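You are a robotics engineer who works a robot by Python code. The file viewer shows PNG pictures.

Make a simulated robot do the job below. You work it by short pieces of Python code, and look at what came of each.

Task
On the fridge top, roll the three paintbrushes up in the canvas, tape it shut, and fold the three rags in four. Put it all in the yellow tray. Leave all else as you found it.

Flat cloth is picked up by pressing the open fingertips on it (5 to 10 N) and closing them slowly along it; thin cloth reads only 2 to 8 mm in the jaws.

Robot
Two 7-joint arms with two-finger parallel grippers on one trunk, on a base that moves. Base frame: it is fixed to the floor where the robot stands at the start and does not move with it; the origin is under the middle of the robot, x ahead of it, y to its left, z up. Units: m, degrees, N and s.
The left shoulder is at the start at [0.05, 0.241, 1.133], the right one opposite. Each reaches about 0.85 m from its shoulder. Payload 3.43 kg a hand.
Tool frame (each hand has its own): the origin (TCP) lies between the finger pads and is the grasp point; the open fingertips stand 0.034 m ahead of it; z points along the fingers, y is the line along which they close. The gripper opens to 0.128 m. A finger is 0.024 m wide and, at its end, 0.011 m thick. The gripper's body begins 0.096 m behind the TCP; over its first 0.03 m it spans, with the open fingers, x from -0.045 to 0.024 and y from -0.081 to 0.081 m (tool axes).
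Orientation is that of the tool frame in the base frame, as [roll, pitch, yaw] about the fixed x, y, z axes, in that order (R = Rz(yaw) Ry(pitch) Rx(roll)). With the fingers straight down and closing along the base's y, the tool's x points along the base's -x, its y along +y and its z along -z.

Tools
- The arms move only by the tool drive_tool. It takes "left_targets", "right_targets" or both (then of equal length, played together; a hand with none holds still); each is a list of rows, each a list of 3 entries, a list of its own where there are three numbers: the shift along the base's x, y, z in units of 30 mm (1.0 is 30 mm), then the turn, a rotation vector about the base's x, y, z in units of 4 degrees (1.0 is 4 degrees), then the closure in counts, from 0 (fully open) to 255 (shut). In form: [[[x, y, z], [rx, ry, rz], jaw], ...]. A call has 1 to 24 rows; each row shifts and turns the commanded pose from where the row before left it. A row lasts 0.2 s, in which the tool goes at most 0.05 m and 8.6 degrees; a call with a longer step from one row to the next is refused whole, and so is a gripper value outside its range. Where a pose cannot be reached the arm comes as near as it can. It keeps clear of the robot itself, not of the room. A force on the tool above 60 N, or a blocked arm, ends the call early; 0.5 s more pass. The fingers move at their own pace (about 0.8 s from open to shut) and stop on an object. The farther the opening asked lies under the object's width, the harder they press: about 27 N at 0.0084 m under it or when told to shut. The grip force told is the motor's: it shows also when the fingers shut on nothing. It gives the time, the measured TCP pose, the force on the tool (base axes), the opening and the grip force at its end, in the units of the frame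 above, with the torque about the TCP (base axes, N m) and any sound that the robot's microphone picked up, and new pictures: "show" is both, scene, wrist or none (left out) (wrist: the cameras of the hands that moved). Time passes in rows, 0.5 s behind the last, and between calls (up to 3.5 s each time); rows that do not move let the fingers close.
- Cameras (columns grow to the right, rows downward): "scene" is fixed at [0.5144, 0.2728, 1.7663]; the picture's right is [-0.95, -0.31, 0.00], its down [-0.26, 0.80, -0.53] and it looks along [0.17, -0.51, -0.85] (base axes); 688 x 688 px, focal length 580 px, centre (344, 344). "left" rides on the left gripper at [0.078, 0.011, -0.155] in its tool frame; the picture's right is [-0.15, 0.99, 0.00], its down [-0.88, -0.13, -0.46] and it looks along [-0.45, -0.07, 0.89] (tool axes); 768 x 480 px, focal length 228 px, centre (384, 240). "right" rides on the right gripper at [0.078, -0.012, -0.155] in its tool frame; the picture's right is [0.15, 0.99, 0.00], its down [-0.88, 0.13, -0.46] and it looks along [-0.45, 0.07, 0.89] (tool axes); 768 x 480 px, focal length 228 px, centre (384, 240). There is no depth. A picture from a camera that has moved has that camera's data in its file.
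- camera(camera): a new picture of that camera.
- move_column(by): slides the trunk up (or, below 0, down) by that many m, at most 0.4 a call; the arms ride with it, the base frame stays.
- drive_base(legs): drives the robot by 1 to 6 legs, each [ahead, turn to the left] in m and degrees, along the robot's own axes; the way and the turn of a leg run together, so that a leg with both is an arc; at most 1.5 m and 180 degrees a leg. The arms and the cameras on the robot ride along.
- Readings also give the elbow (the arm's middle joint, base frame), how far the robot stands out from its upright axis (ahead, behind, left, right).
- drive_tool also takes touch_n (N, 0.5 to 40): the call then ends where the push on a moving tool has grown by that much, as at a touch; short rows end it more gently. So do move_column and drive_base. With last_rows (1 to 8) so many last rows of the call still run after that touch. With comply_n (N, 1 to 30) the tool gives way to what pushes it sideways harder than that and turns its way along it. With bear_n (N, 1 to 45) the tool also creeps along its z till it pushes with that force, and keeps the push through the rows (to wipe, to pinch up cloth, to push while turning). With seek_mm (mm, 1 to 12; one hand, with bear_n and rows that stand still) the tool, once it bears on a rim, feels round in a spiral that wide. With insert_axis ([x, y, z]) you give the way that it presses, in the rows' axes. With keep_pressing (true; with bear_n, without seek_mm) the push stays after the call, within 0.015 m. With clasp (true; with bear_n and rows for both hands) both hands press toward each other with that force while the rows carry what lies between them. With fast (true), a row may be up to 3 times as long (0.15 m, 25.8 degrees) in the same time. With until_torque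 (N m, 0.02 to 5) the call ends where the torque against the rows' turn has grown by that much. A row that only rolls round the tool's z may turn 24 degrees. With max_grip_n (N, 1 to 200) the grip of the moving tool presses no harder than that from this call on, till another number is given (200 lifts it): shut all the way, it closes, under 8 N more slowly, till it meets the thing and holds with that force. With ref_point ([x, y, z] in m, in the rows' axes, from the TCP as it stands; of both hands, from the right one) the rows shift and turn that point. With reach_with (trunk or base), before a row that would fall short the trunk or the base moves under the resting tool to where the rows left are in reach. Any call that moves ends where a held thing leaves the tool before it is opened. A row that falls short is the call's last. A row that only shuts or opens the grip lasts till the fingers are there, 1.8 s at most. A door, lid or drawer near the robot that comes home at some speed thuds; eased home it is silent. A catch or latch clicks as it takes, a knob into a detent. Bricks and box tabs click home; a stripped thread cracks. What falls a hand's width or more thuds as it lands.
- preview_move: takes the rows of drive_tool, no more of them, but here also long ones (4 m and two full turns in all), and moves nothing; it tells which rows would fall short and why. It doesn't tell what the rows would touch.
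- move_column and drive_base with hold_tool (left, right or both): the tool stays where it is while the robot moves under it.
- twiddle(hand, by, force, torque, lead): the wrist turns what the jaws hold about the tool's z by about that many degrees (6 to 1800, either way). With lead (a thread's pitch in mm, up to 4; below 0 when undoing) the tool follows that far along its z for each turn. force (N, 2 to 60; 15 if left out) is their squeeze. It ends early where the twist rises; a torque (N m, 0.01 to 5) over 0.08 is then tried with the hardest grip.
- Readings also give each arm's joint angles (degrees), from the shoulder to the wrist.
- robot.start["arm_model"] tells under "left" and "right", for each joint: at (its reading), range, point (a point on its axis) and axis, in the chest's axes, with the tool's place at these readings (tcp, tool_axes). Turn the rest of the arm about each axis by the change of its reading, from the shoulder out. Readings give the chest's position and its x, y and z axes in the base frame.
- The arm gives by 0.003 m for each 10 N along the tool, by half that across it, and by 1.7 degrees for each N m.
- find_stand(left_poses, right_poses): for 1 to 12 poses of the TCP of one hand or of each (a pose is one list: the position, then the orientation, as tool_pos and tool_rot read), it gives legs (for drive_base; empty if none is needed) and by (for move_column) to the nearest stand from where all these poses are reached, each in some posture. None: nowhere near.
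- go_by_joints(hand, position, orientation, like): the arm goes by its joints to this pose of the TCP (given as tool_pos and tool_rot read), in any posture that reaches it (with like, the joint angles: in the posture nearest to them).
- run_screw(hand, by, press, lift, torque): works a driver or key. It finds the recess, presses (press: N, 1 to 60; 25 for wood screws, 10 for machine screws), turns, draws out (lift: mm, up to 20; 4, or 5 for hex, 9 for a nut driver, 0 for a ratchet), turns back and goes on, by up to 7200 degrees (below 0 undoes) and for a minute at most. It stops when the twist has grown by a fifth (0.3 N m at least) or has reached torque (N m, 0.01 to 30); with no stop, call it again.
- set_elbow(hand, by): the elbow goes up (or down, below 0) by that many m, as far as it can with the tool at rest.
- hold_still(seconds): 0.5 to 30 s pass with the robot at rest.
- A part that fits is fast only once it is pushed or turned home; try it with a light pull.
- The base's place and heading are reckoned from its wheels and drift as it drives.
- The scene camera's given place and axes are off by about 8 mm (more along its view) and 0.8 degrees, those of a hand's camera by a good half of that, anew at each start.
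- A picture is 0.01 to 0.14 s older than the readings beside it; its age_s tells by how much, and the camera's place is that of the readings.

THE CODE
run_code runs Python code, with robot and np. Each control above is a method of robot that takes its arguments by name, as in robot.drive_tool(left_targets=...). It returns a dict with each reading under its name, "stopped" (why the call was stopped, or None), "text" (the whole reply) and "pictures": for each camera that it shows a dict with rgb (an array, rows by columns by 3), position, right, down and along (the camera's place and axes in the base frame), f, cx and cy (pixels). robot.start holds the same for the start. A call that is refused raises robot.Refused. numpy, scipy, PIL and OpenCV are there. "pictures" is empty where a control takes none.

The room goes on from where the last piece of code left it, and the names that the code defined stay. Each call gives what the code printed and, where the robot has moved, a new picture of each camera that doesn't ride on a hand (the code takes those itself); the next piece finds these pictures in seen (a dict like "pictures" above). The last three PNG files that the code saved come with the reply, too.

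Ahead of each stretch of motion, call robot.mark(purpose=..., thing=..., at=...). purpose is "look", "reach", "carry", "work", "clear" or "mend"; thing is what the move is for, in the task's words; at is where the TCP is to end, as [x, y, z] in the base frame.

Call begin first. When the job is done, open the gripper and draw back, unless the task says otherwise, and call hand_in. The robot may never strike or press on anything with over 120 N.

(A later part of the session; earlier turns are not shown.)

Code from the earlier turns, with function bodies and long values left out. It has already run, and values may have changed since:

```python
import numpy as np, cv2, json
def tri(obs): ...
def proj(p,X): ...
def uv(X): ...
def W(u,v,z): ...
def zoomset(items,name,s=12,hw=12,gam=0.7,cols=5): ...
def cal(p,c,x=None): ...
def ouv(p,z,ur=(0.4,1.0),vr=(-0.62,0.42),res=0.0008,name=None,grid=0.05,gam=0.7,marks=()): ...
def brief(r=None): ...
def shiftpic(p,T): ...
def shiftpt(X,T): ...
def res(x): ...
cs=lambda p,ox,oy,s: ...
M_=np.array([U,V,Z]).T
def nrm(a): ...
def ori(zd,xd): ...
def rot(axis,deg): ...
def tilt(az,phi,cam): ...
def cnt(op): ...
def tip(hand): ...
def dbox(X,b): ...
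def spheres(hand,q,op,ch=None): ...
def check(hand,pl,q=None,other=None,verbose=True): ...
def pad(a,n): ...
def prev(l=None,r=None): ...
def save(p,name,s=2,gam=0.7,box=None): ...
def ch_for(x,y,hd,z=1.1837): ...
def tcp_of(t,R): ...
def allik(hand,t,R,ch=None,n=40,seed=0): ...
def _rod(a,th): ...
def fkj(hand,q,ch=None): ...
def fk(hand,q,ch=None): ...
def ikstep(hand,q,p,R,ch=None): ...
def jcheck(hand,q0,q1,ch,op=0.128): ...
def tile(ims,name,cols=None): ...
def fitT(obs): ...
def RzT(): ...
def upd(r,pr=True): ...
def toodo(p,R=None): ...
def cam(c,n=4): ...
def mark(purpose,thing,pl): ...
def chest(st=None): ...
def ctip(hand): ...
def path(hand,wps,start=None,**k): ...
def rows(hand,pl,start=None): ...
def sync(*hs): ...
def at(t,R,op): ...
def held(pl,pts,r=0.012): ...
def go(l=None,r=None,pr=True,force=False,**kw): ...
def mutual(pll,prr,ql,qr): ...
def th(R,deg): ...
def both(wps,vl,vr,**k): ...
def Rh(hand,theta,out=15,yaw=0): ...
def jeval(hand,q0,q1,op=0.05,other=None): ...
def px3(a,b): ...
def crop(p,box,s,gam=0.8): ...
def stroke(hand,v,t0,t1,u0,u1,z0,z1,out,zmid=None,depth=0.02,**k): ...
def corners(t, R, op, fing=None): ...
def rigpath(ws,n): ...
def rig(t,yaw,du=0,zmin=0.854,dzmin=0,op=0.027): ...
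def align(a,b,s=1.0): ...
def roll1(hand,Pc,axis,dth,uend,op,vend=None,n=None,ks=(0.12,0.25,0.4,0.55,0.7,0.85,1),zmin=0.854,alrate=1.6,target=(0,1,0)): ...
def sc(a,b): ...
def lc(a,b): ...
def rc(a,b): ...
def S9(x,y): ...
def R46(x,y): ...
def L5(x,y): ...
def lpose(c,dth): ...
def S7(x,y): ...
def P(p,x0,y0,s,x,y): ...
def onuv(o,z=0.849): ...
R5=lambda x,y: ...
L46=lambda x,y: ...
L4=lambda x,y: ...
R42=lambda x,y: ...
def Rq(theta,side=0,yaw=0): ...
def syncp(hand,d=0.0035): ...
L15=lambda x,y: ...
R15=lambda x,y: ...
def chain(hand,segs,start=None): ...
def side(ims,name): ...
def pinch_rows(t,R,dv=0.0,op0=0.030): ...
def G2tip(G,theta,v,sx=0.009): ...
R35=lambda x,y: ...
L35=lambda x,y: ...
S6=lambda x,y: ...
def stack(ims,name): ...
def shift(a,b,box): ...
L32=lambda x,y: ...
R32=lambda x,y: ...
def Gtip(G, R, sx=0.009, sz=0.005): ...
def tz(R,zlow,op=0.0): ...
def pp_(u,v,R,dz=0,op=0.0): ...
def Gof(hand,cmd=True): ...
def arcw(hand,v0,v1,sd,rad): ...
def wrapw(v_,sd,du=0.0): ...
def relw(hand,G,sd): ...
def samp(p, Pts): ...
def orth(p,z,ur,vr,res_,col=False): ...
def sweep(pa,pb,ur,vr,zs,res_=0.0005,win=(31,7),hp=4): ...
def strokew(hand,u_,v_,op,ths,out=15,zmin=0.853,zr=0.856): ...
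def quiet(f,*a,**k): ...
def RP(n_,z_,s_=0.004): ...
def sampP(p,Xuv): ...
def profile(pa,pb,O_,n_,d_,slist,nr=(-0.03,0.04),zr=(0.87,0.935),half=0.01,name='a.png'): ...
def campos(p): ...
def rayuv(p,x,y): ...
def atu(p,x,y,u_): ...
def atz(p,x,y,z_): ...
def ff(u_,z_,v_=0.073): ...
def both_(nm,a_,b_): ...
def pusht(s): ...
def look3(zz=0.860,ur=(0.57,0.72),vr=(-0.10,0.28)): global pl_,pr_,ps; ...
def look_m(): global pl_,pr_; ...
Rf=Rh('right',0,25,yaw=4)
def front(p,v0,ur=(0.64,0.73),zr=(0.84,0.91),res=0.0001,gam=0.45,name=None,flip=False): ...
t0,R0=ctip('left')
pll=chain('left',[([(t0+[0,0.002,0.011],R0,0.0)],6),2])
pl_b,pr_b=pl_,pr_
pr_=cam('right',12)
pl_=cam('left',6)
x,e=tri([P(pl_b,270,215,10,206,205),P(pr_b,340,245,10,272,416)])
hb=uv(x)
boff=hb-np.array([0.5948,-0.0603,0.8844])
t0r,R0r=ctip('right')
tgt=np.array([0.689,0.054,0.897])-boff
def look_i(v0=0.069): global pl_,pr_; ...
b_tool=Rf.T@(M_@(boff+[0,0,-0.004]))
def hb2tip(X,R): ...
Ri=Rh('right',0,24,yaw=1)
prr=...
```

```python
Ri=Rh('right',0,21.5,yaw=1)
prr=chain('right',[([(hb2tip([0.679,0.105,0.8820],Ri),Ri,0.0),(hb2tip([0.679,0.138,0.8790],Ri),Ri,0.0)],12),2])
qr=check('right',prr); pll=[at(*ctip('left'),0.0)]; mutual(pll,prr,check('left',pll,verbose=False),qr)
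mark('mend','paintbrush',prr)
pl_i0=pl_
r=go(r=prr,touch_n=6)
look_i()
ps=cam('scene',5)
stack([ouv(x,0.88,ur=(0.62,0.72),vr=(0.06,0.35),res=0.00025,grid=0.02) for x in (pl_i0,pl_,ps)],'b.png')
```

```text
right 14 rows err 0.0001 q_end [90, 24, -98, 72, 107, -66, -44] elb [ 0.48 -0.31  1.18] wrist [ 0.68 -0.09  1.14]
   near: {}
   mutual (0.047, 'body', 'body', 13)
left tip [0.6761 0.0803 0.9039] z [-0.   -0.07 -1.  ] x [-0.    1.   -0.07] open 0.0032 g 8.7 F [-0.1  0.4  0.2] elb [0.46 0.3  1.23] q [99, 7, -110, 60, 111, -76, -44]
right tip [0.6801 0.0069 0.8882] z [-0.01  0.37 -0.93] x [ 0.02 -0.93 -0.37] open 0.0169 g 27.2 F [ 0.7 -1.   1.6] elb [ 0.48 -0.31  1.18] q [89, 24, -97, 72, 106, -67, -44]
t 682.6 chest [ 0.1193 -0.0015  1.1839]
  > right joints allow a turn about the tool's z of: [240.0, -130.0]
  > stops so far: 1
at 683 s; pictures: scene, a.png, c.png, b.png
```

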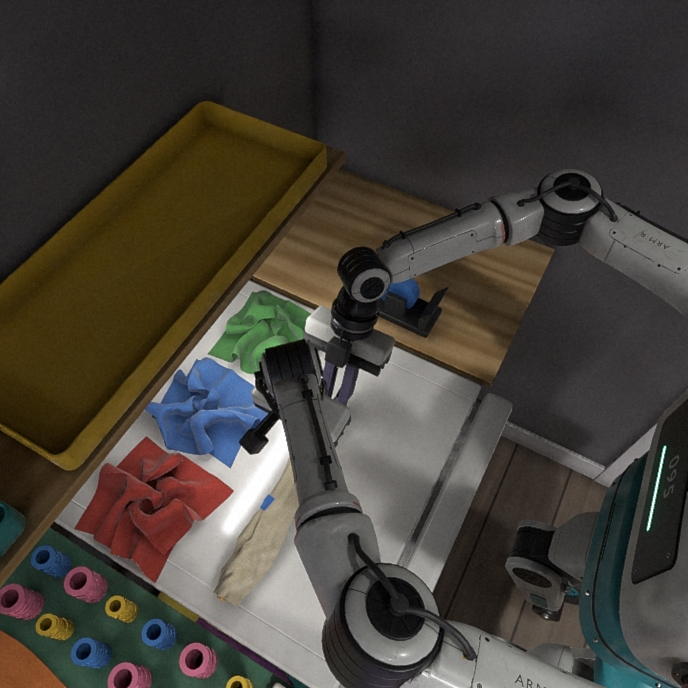

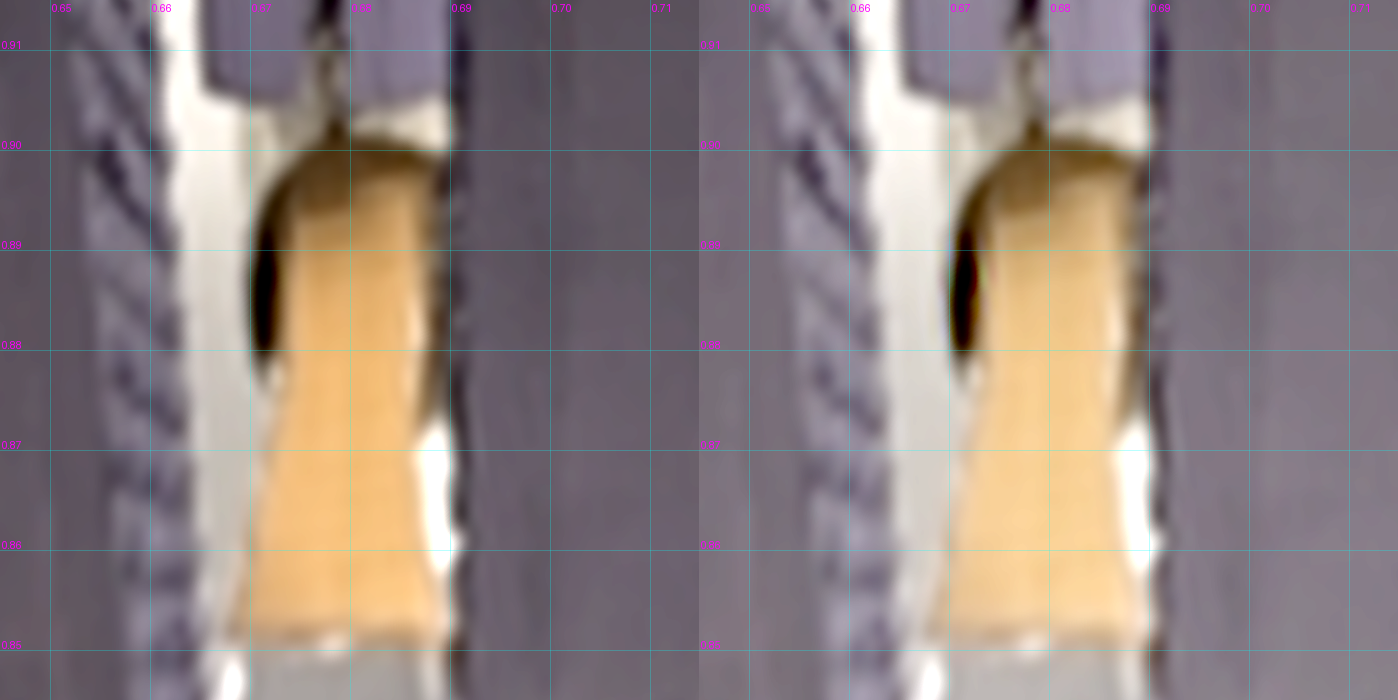

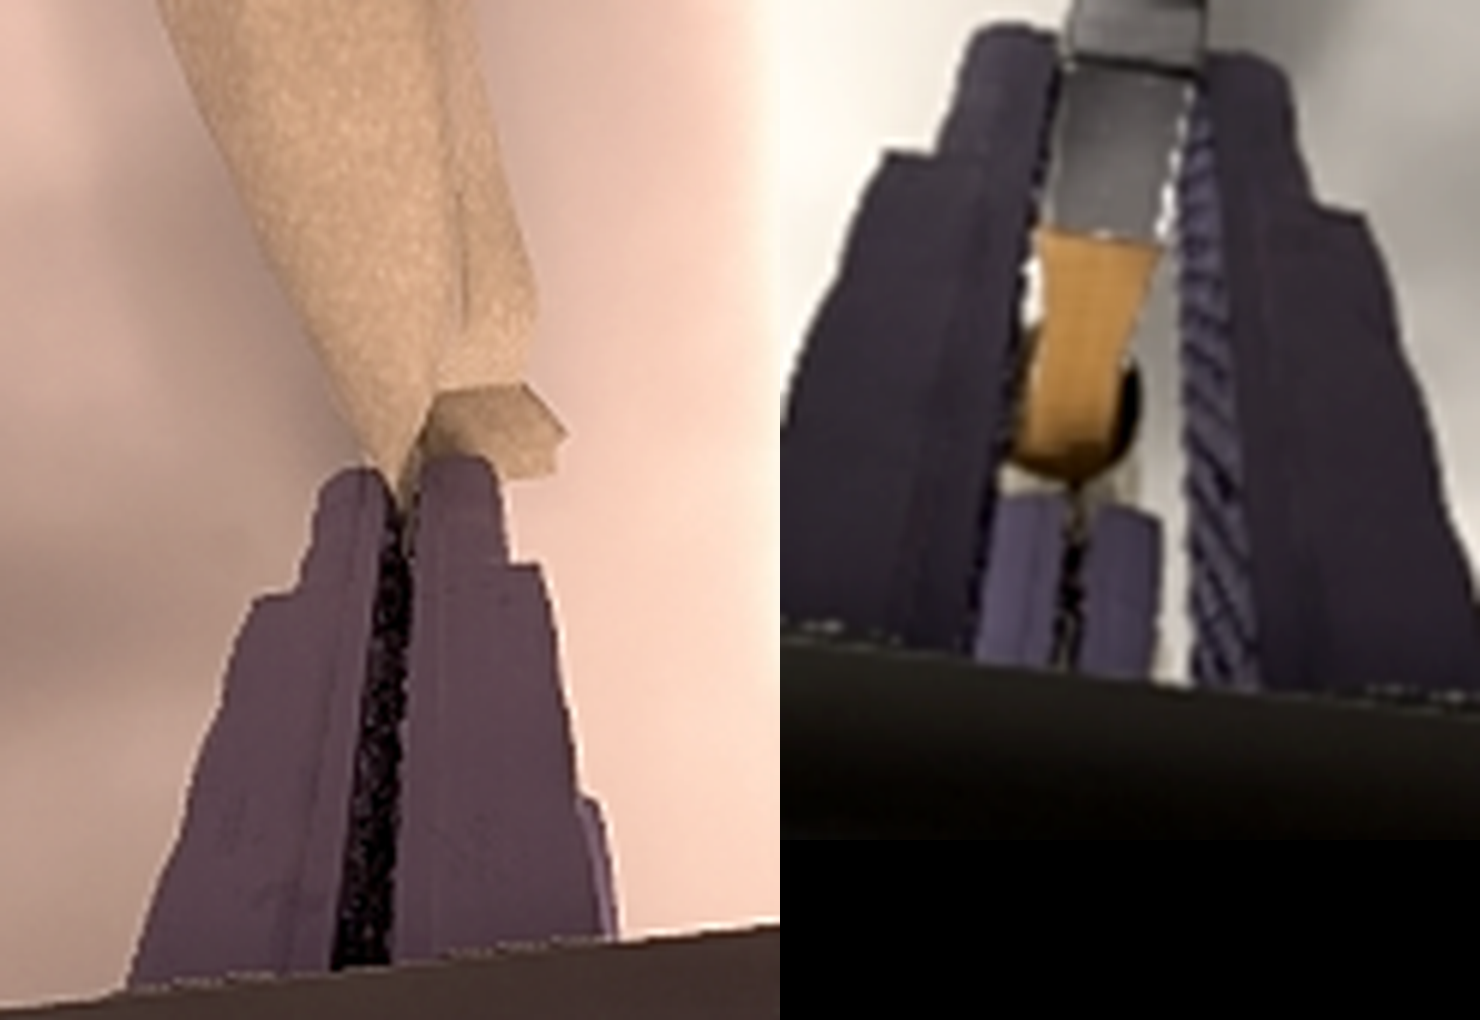

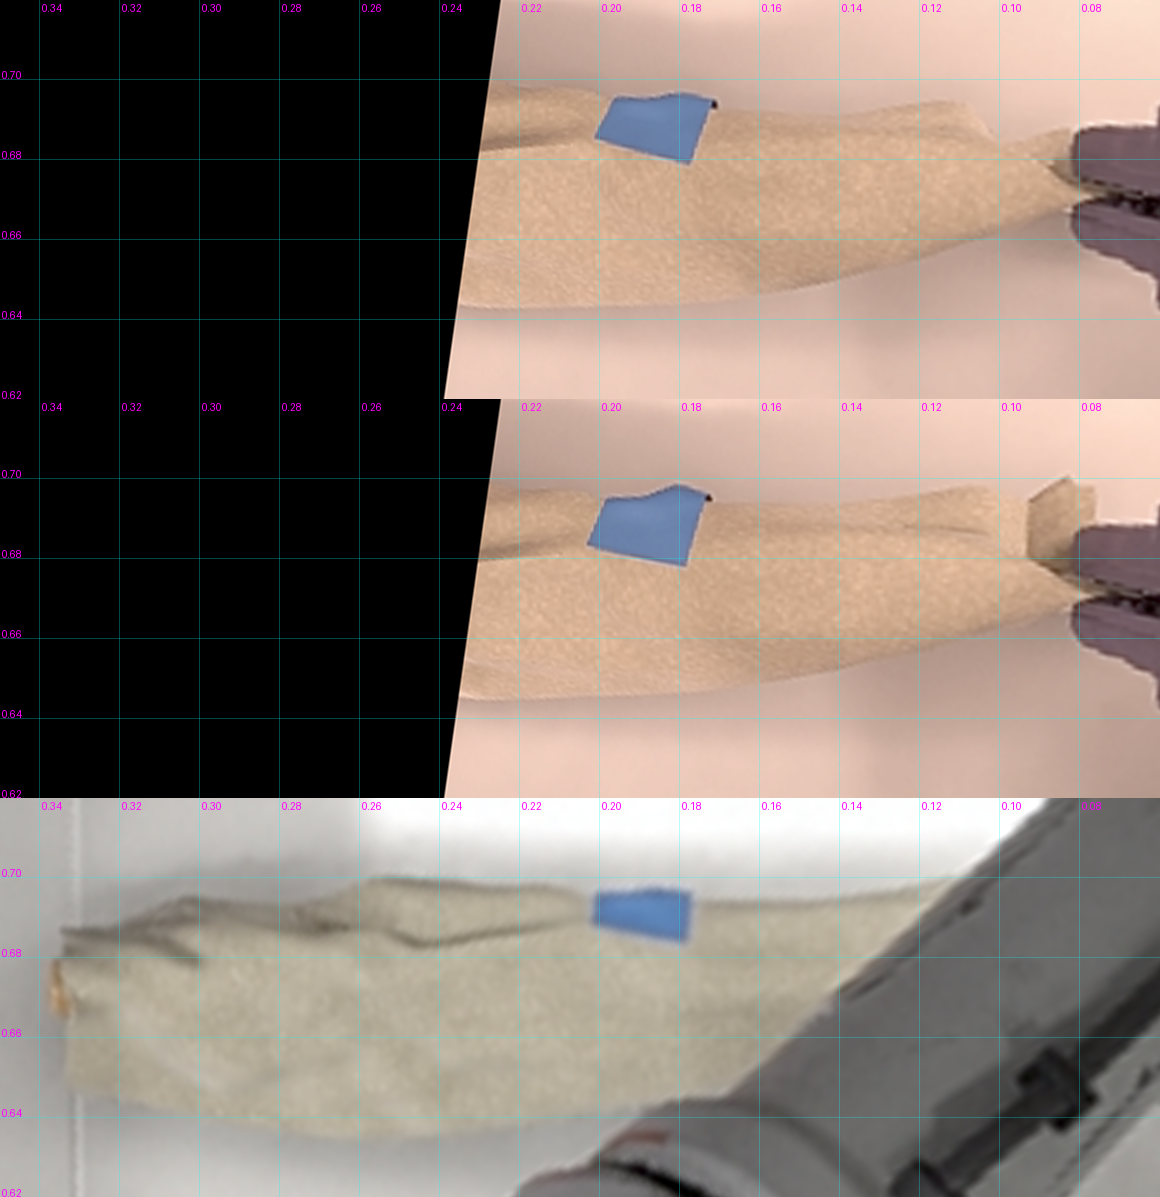

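```python
Rj=Rh('right',0,24.5,yaw=1)
prr=chain('right',[([(hb2tip([0.679,0.130,0.8800],Ri),Ri,0.0)],2),([(hb2tip([0.679,0.129,0.8885],Rj),Rj,0.0)],4),([(hb2tip([0.679,0.160,0.8875],Rj),Rj,0.0)],8),2])
t0,R0=ctip('left'); R1=Rh('left',0,12,yaw=0)
pll=chain('left',[([(t0+[0,0,-0.003],R1,0.0)],6),1])
qr=check('right',prr); ql=check('left',pll); mutual(pll,prr,ql,qr)
mark('mend','paintbrush',prr)
pl_i0,ps_i0=pl_,ps
r=go(l=pll,r=prr,touch_n=6)
look_i()
ps=cam('scene',5)
stack([ouv(x,0.88,ur=(0.62,0.72),vr=(0.06,0.38),res=0.00025,grid=0.02) for x in (ps_i0,ps,pl_)],'b.png')
```

```text
right 16 rows err 0.0001 q_end [88, 23, -96, 71, 107, -65, -45] elb [ 0.48 -0.3   1.17] wrist [ 0.68 -0.08  1.14]
   near: {}
left 7 rows err 0.0001 q_end [98, 13, -108, 64, 113, -71, -47] elb [0.45 0.33 1.22] wrist [0.68 0.14 1.17]
   near: {}
   mutual (0.053, 'body', 'body', 0)
left tip [0.6764 0.0806 0.9013] z [-0.   -0.21 -0.98] x [-0.    0.98 -0.21] open 0.0032 g 9.5 F [-0.9  1.2  1.6] elb [0.45 0.33 1.22] q [98, 13, -108, 64, 114, -71, -47]
right tip [0.6803 0.0286 0.8885] z [-0.01  0.42 -0.91] x [ 0.02 -0.91 -0.42] open 0.0169 g 26.8 F [-0.3 -1.9  1.4] elb [ 0.48 -0.3   1.17] q [88, 23, -97, 71, 108, -64, -45]
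t 686.0 chest [ 0.1193 -0.0015  1.1815]
  > left joints allow a turn about the tool's z of: [120.0, -230.0]
  > right joints allow a turn about the tool's z of: [240.0, -130.0]
  > stops so far: 1
at 686 s; pictures: scene, a.png, c.png, b.png
```

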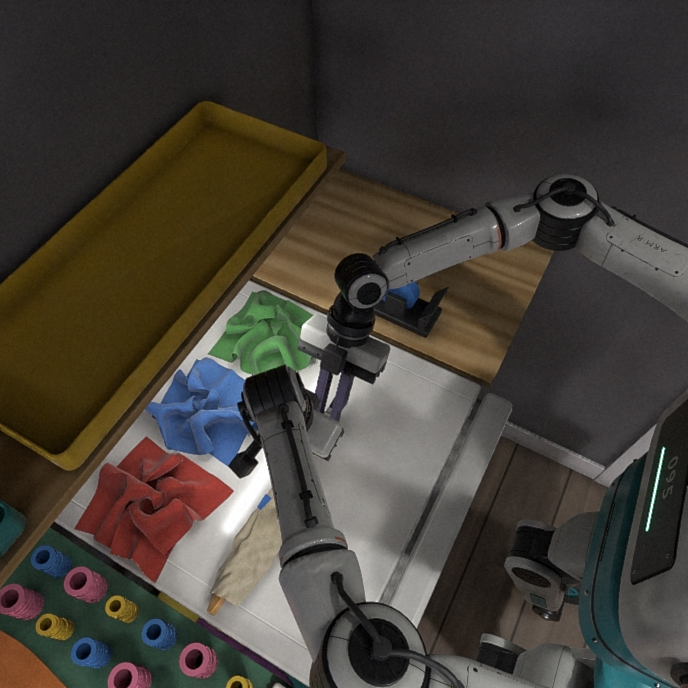

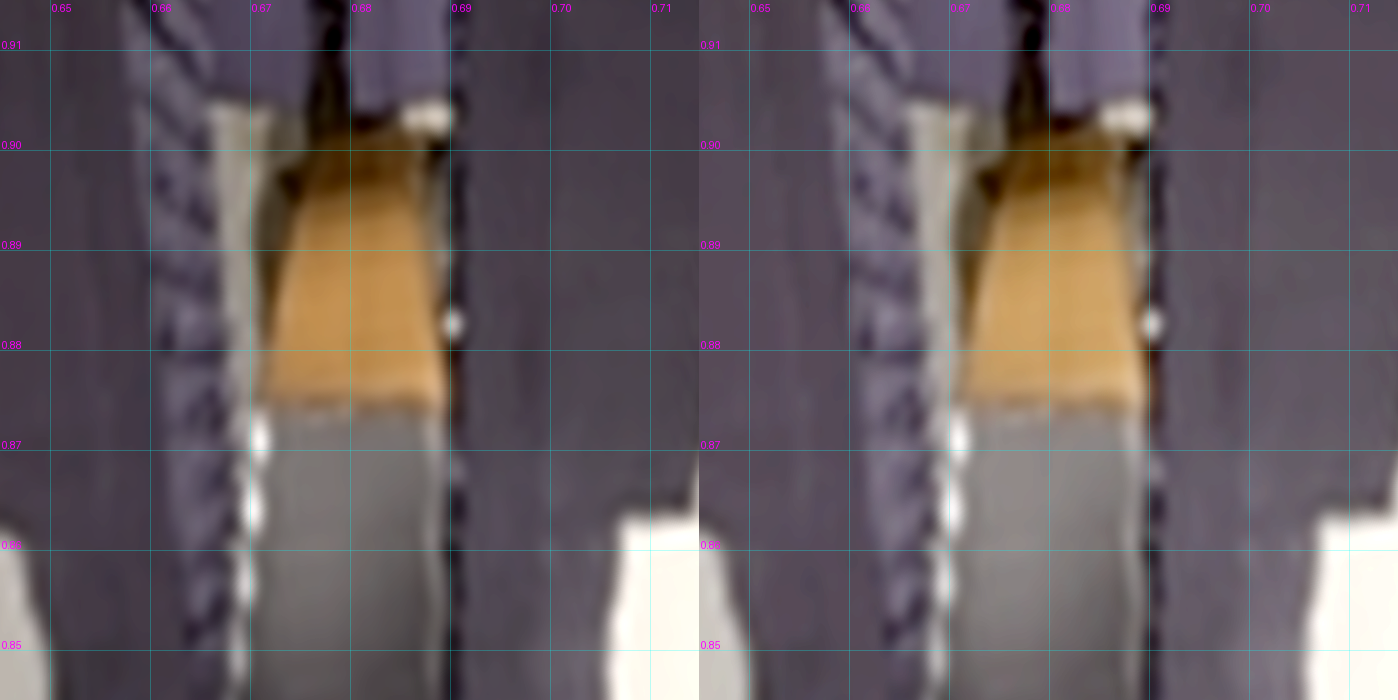

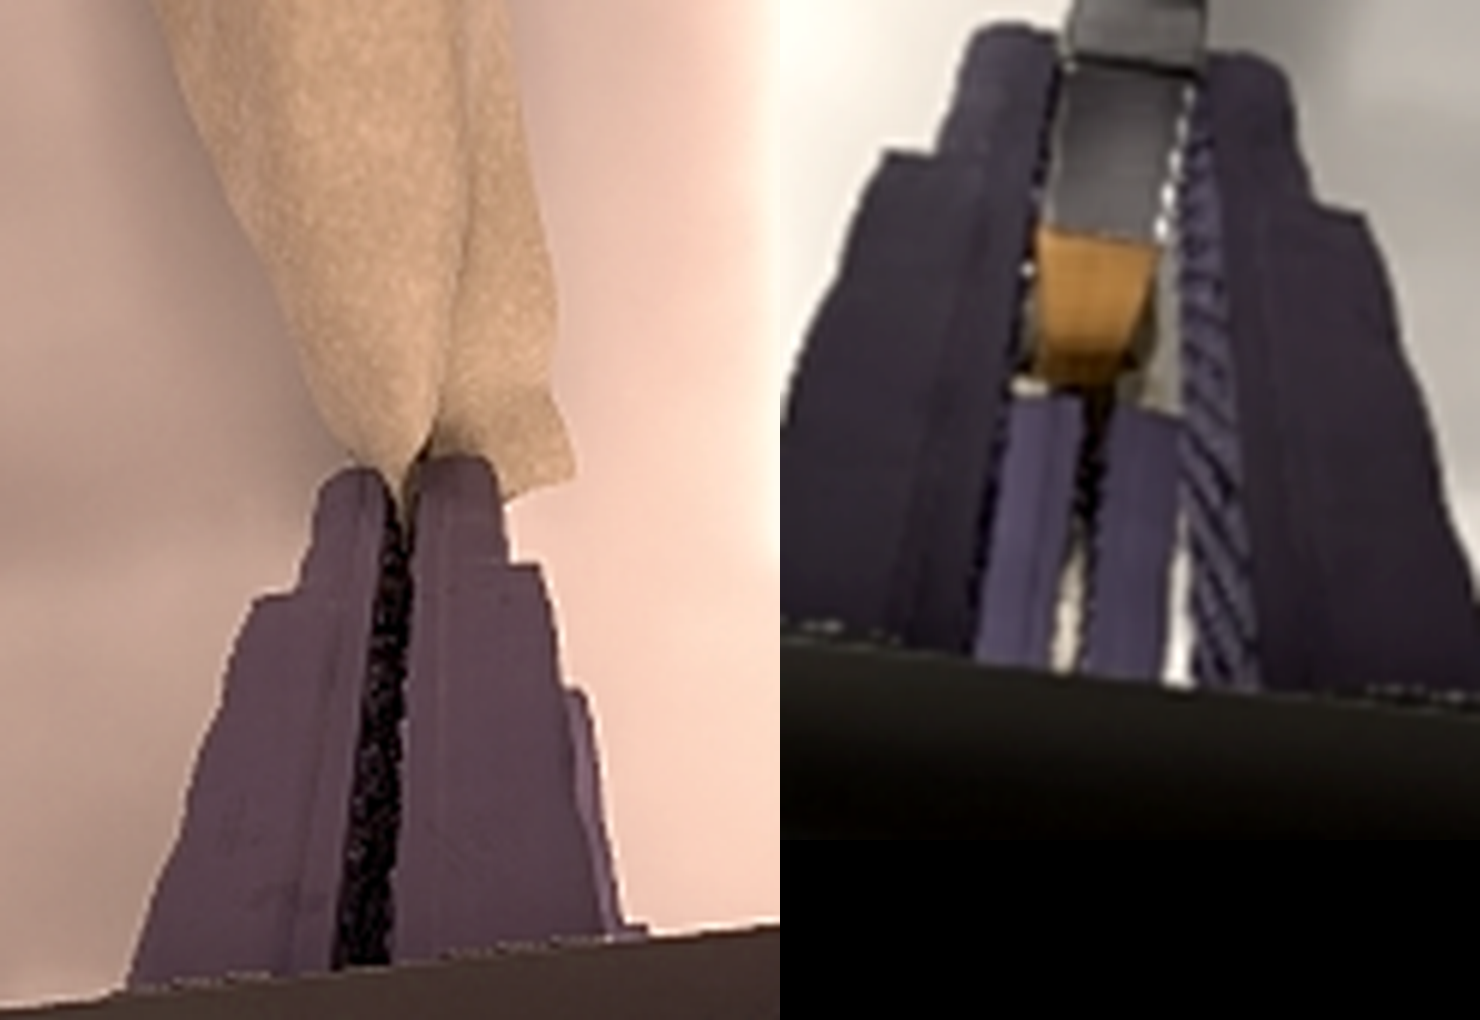

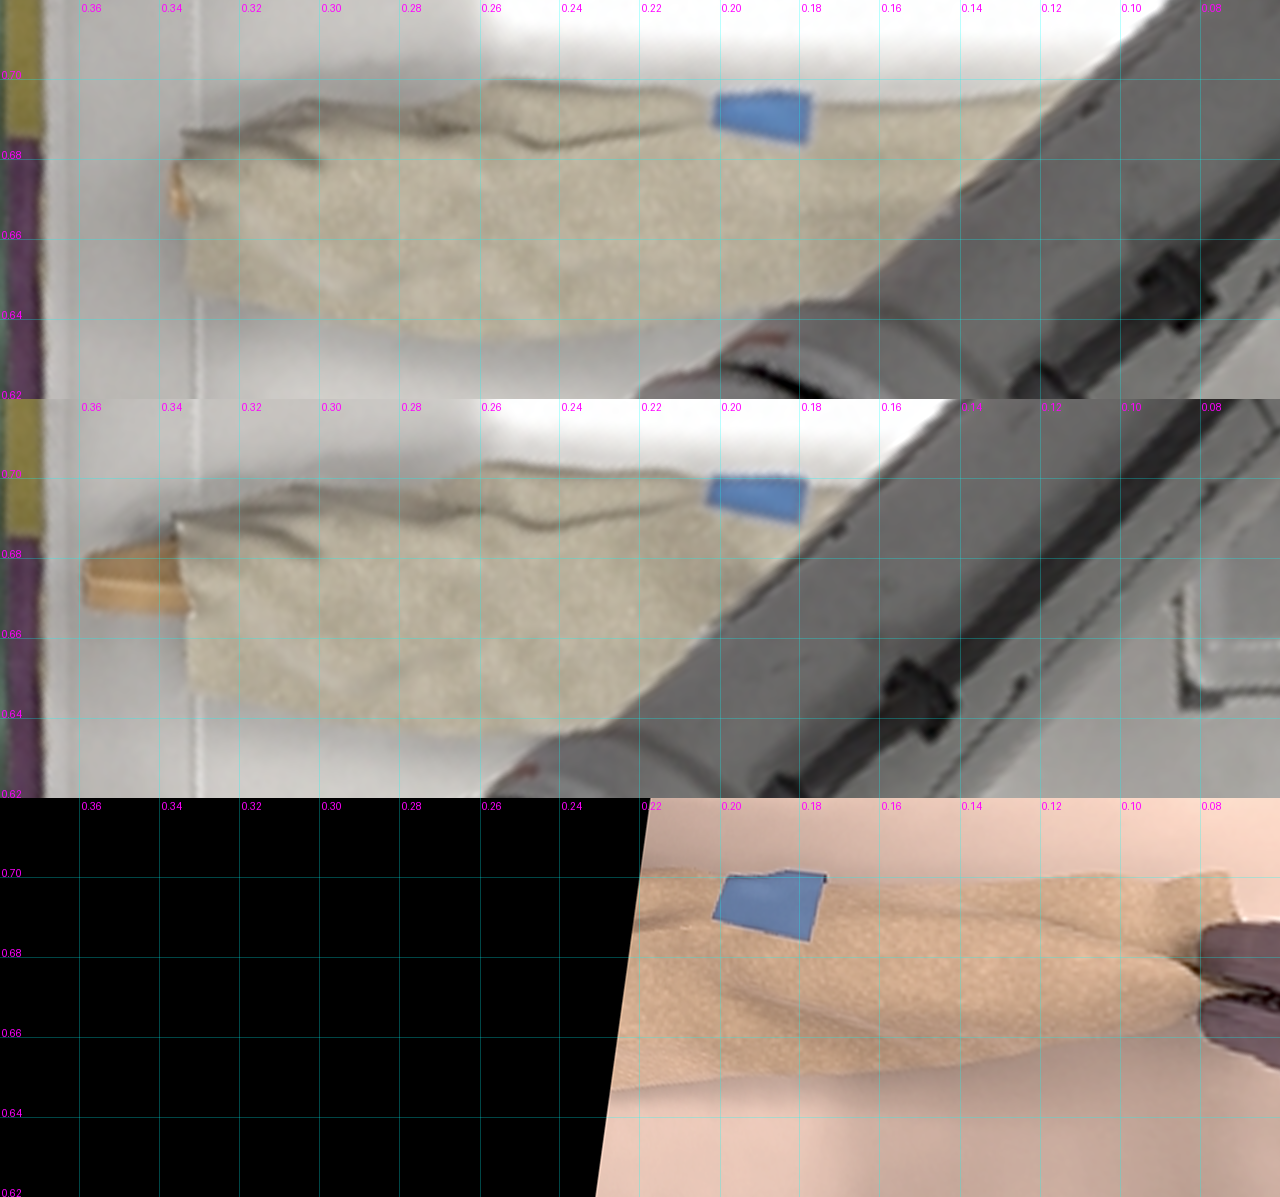

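```python
Rk=Rh('right',0,26.5,yaw=1)
prr=chain('right',[([(hb2tip([0.679,0.150,0.8875],Rj),Rj,0.0)],2),([(hb2tip([0.677,0.149,0.9000],Rk),Rk,0.0)],5),2,([(hb2tip([0.677,0.167,0.9000],Rk),Rk,0.0)],5),2])
t0,R0=ctip('left')
pll=chain('left',[([(t0,R0,0.0)],2),([(t0+[0,0,0.009],R0,0.0)],5),1])
qr=check('right',prr); ql=check('left',pll); mutual(pll,prr,ql,qr)
mark('mend','paintbrush',prr)
pl_i0,ps_i0=pl_,ps
r=go(l=pll,r=prr,touch_n=6)
look_i()
ps=cam('scene',5)
stack([ouv(x,0.88,ur=(0.62,0.72),vr=(0.06,0.38),res=0.00025,grid=0.02) for x in (ps_i0,ps,pl_)],'b.png')
```

```text
right 16 rows err 0.0 q_end [89, 24, -96, 72, 109, -64, -45] elb [ 0.48 -0.31  1.17] wrist [ 0.68 -0.08  1.14]
   near: {}
left 8 rows err 0.0 q_end [99, 13, -108, 64, 114, -71, -47] elb [0.45 0.33 1.22] wrist [0.68 0.14 1.17]
   near: {}
   mutual (0.055, 'body', 'body', 15)
left tip [0.6763 0.0807 0.9103] z [-0.   -0.21 -0.98] x [-0.    0.98 -0.21] open 0.0032 g 9.2 F [-1.2  0.2  0.2] elb [0.45 0.33 1.22] q [99, 13, -108, 64, 114, -72, -47]
right tip [0.6785 0.0353 0.8965] z [-0.01  0.45 -0.89] x [ 0.02 -0.89 -0.45] open 0.0169 g 27.0 F [ 0.  -2.3  0.6] elb [ 0.48 -0.31  1.17] q [88, 24, -95, 72, 108, -64, -45]
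t 689.7 chest [ 0.1193 -0.0015  1.1815]
  > left joints allow a turn about the tool's z of: [120.0, -230.0]
  > right joints allow a turn about the tool's z of: [240.0, -130.0]
  > stops so far: 1
at 690 s; pictures: scene, a.png, c.png, b.png
```

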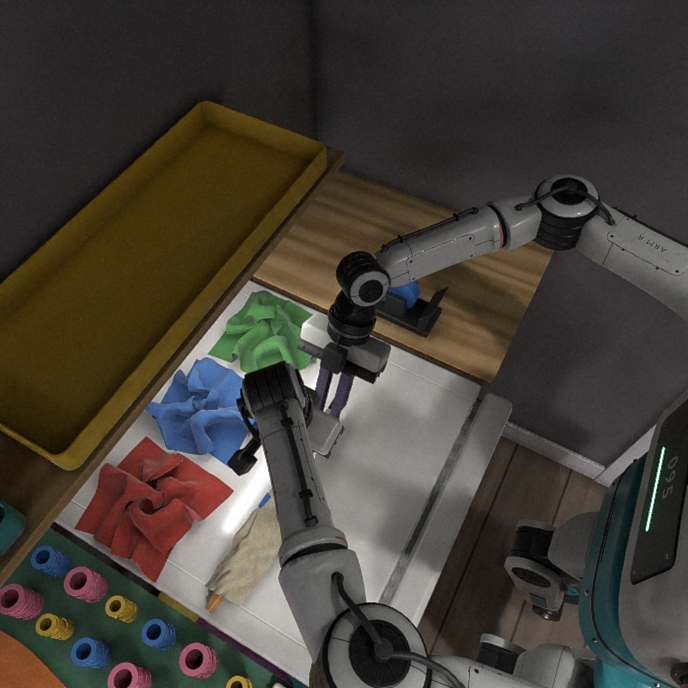

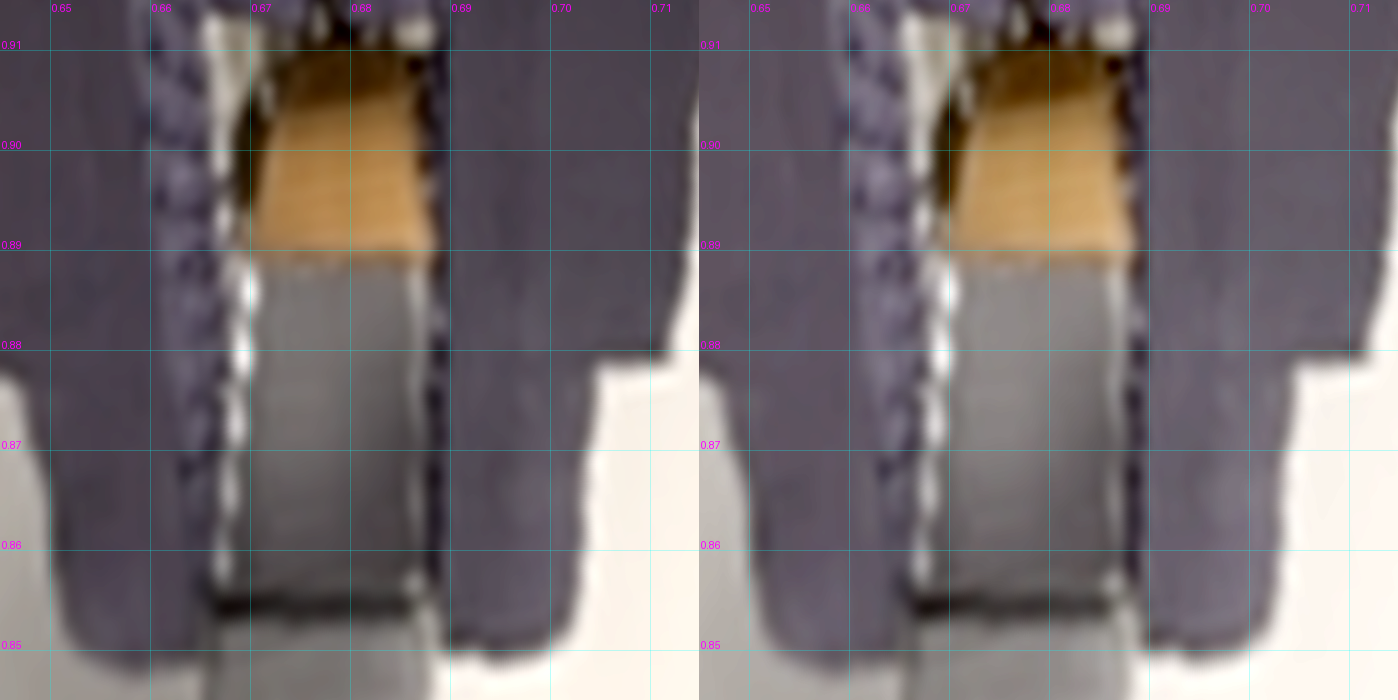

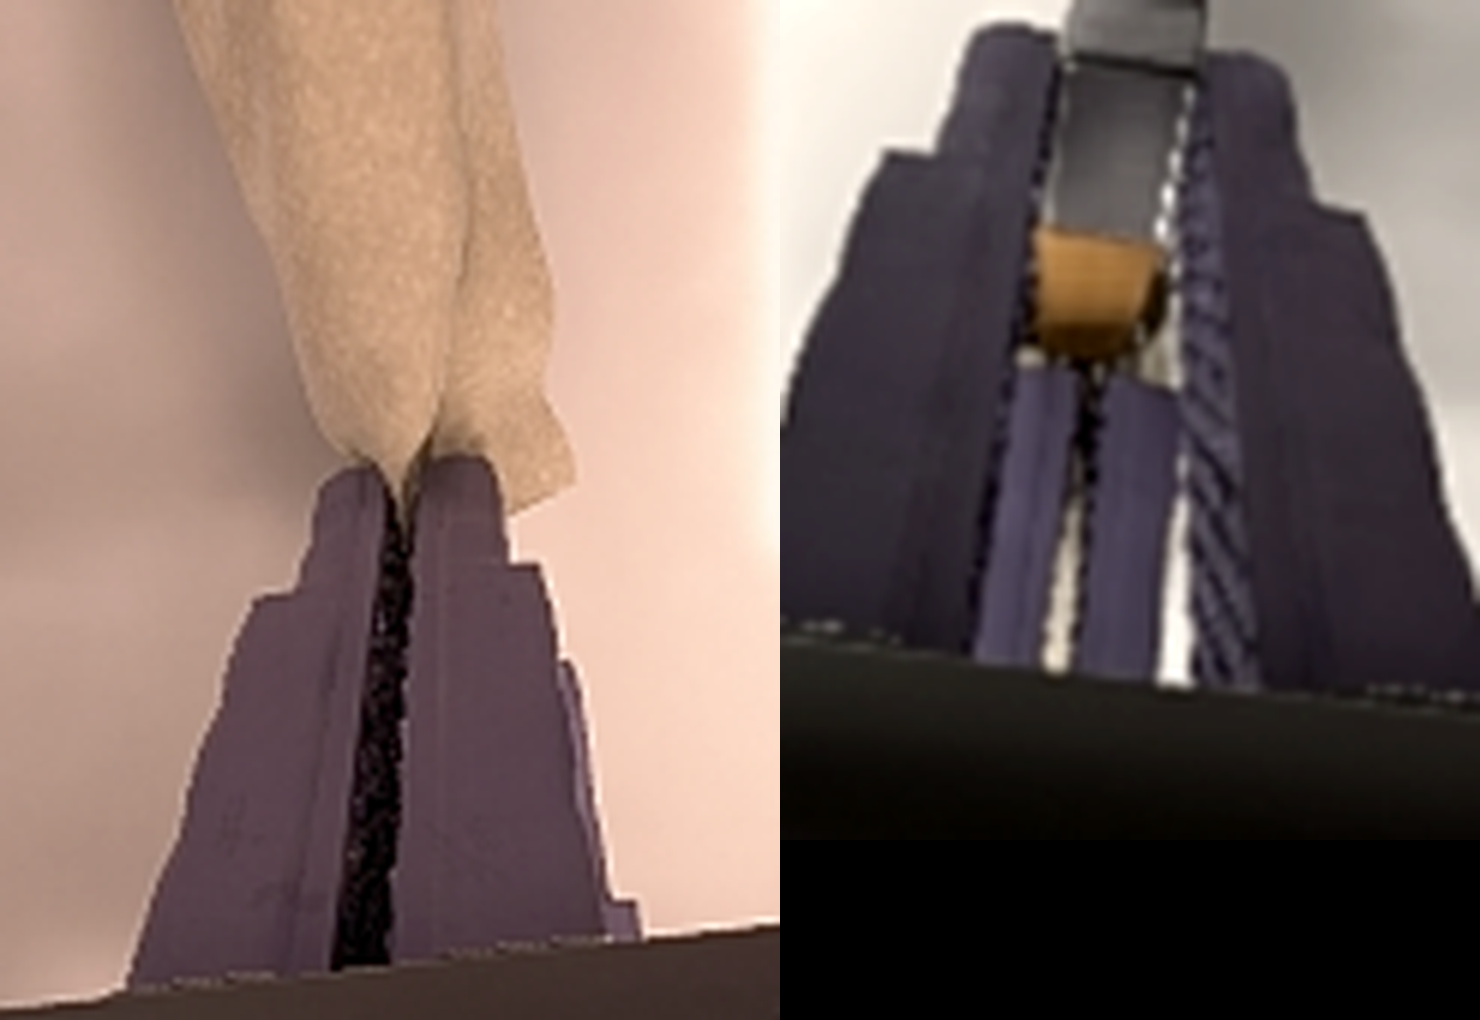

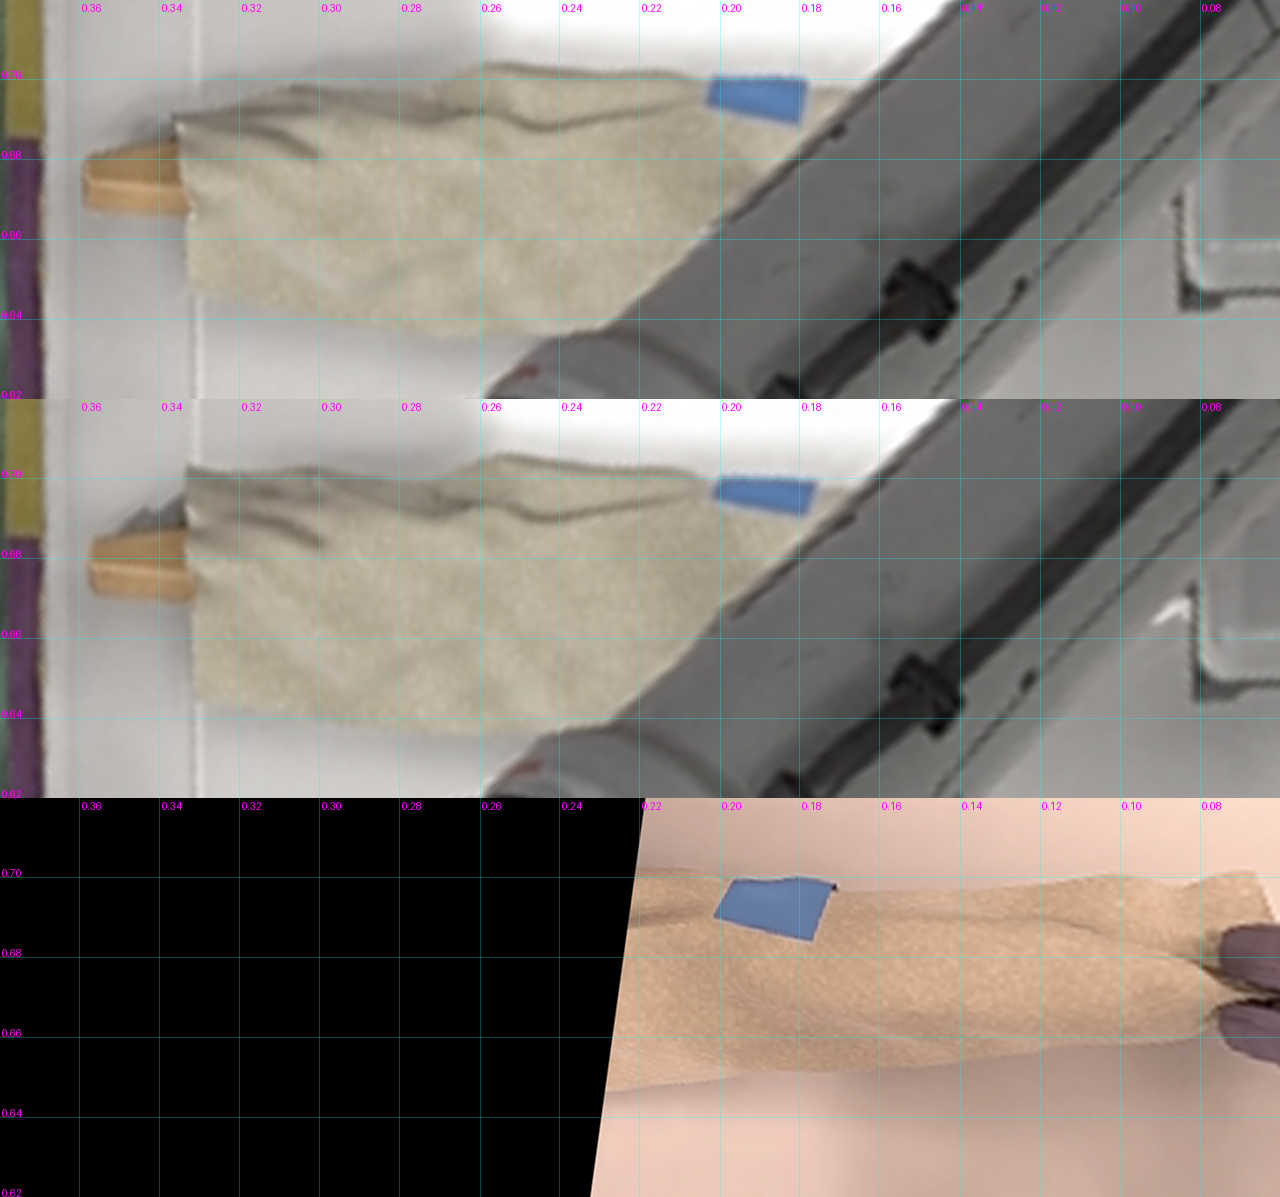

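```python
Rj=Rh('right',0,24.5,yaw=1)
prr=chain('right',[([(hb2tip([0.677,0.176,0.8985],Rk),Rk,0.0)],3),([(hb2tip([0.677,0.183,0.8885],Rj),Rj,0.0)],5),1])
t0,R0=ctip('left')
pll=chain('left',[([(t0,R0,0.0)],3),([(t0+[0,0,-0.006],R0,0.0)],5),1])
qr=check('right',prr); ql=check('left',pll); mutual(pll,prr,ql,qr)
mark('mend','paintbrush',prr)
pl_i0,ps_i0=pl_,ps
r=go(l=pll,r=prr,touch_n=6)
ps_i1=cam('scene',4)
t0r,R0r=ctip('right')
prr=chain('right',[([(t0r+[0,-0.001,0],R0r,0.026)],1),2])
r=go(r=prr)
ps=cam('scene',5); pr_=cam('right',8); pl_=cam('left',4)
stack([ouv(x,0.88,ur=(0.62,0.72),vr=(0.06,0.38),res=0.00025,grid=0.02) for x in (ps_i0,ps_i1,ps)],'b.png')
side([crop(pl_,(310,130,440,300),6),crop(pr_,(330,130,440,320),6)],'c.png')
ouv(ps,0.888,ur=(0.63,0.73),vr=(-0.05,0.08),res=0.0002,grid=0.01,name='a.png')
```

```text
right 9 rows err 0.0 q_end [88, 20, -96, 69, 107, -65, -43] elb [ 0.48 -0.29  1.17] wrist [ 0.68 -0.06  1.14]
   near: {}
left 9 rows err 0.0 q_end [98, 13, -108, 64, 114, -71, -47] elb [0.45 0.33 1.22] wrist [0.68 0.14 1.17]
   near: {}
   mutual (0.034, 'body', 'body', 8)
left tip [0.6761 0.0805 0.9041] z [-0.   -0.21 -0.98] x [-0.    0.98 -0.21] open 0.0032 g 8.9 F [-1.3  0.5  2.5] elb [0.45 0.33 1.22] q [98, 13, -108, 64, 114, -71, -47]
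right tip [0.6779 0.0516 0.8901] z [-0.    0.42 -0.91] x [ 0.02 -0.91 -0.42] open 0.0169 g 27.3 F [-1.3 -1.2  1.4] elb [ 0.48 -0.29  1.17] q [90, 20, -98, 70, 109, -64, -43]
t 691.6 chest [ 0.1192 -0.0015  1.1785]
  > left joints allow a turn about the tool's z of: [120.0, -230.0]
  > right joints allow a turn about the tool's z of: [240.0, -130.0]
  > stops so far: 1
left tip [0.6762 0.0805 0.9041] z [-0.   -0.21 -0.98] x [-0.    0.98 -0.21] open 0.003 g 8.7 F [-1.   0.2  2.2] elb [0.45 0.33 1.22] q [98, 13, -108, 64, 114, -71, -47]
right tip [0.6786 0.0507 0.8901] z [-0.    0.42 -0.91] x [ 0.02 -0.91 -0.42] open 0.026 g 0.1 F [-1.8 -1.1  1.3] elb [ 0.48 -0.29  1.17] q [90, 20, -98, 70, 109, -64, -43]
t 692.3 chest [ 0.1193 -0.0015  1.1785]
  > right joints allow a turn about the tool's z of: [240.0, -130.0]
  > stops so far: 1
at 692 s; pictures: scene, b.png, c.png, a.png
```

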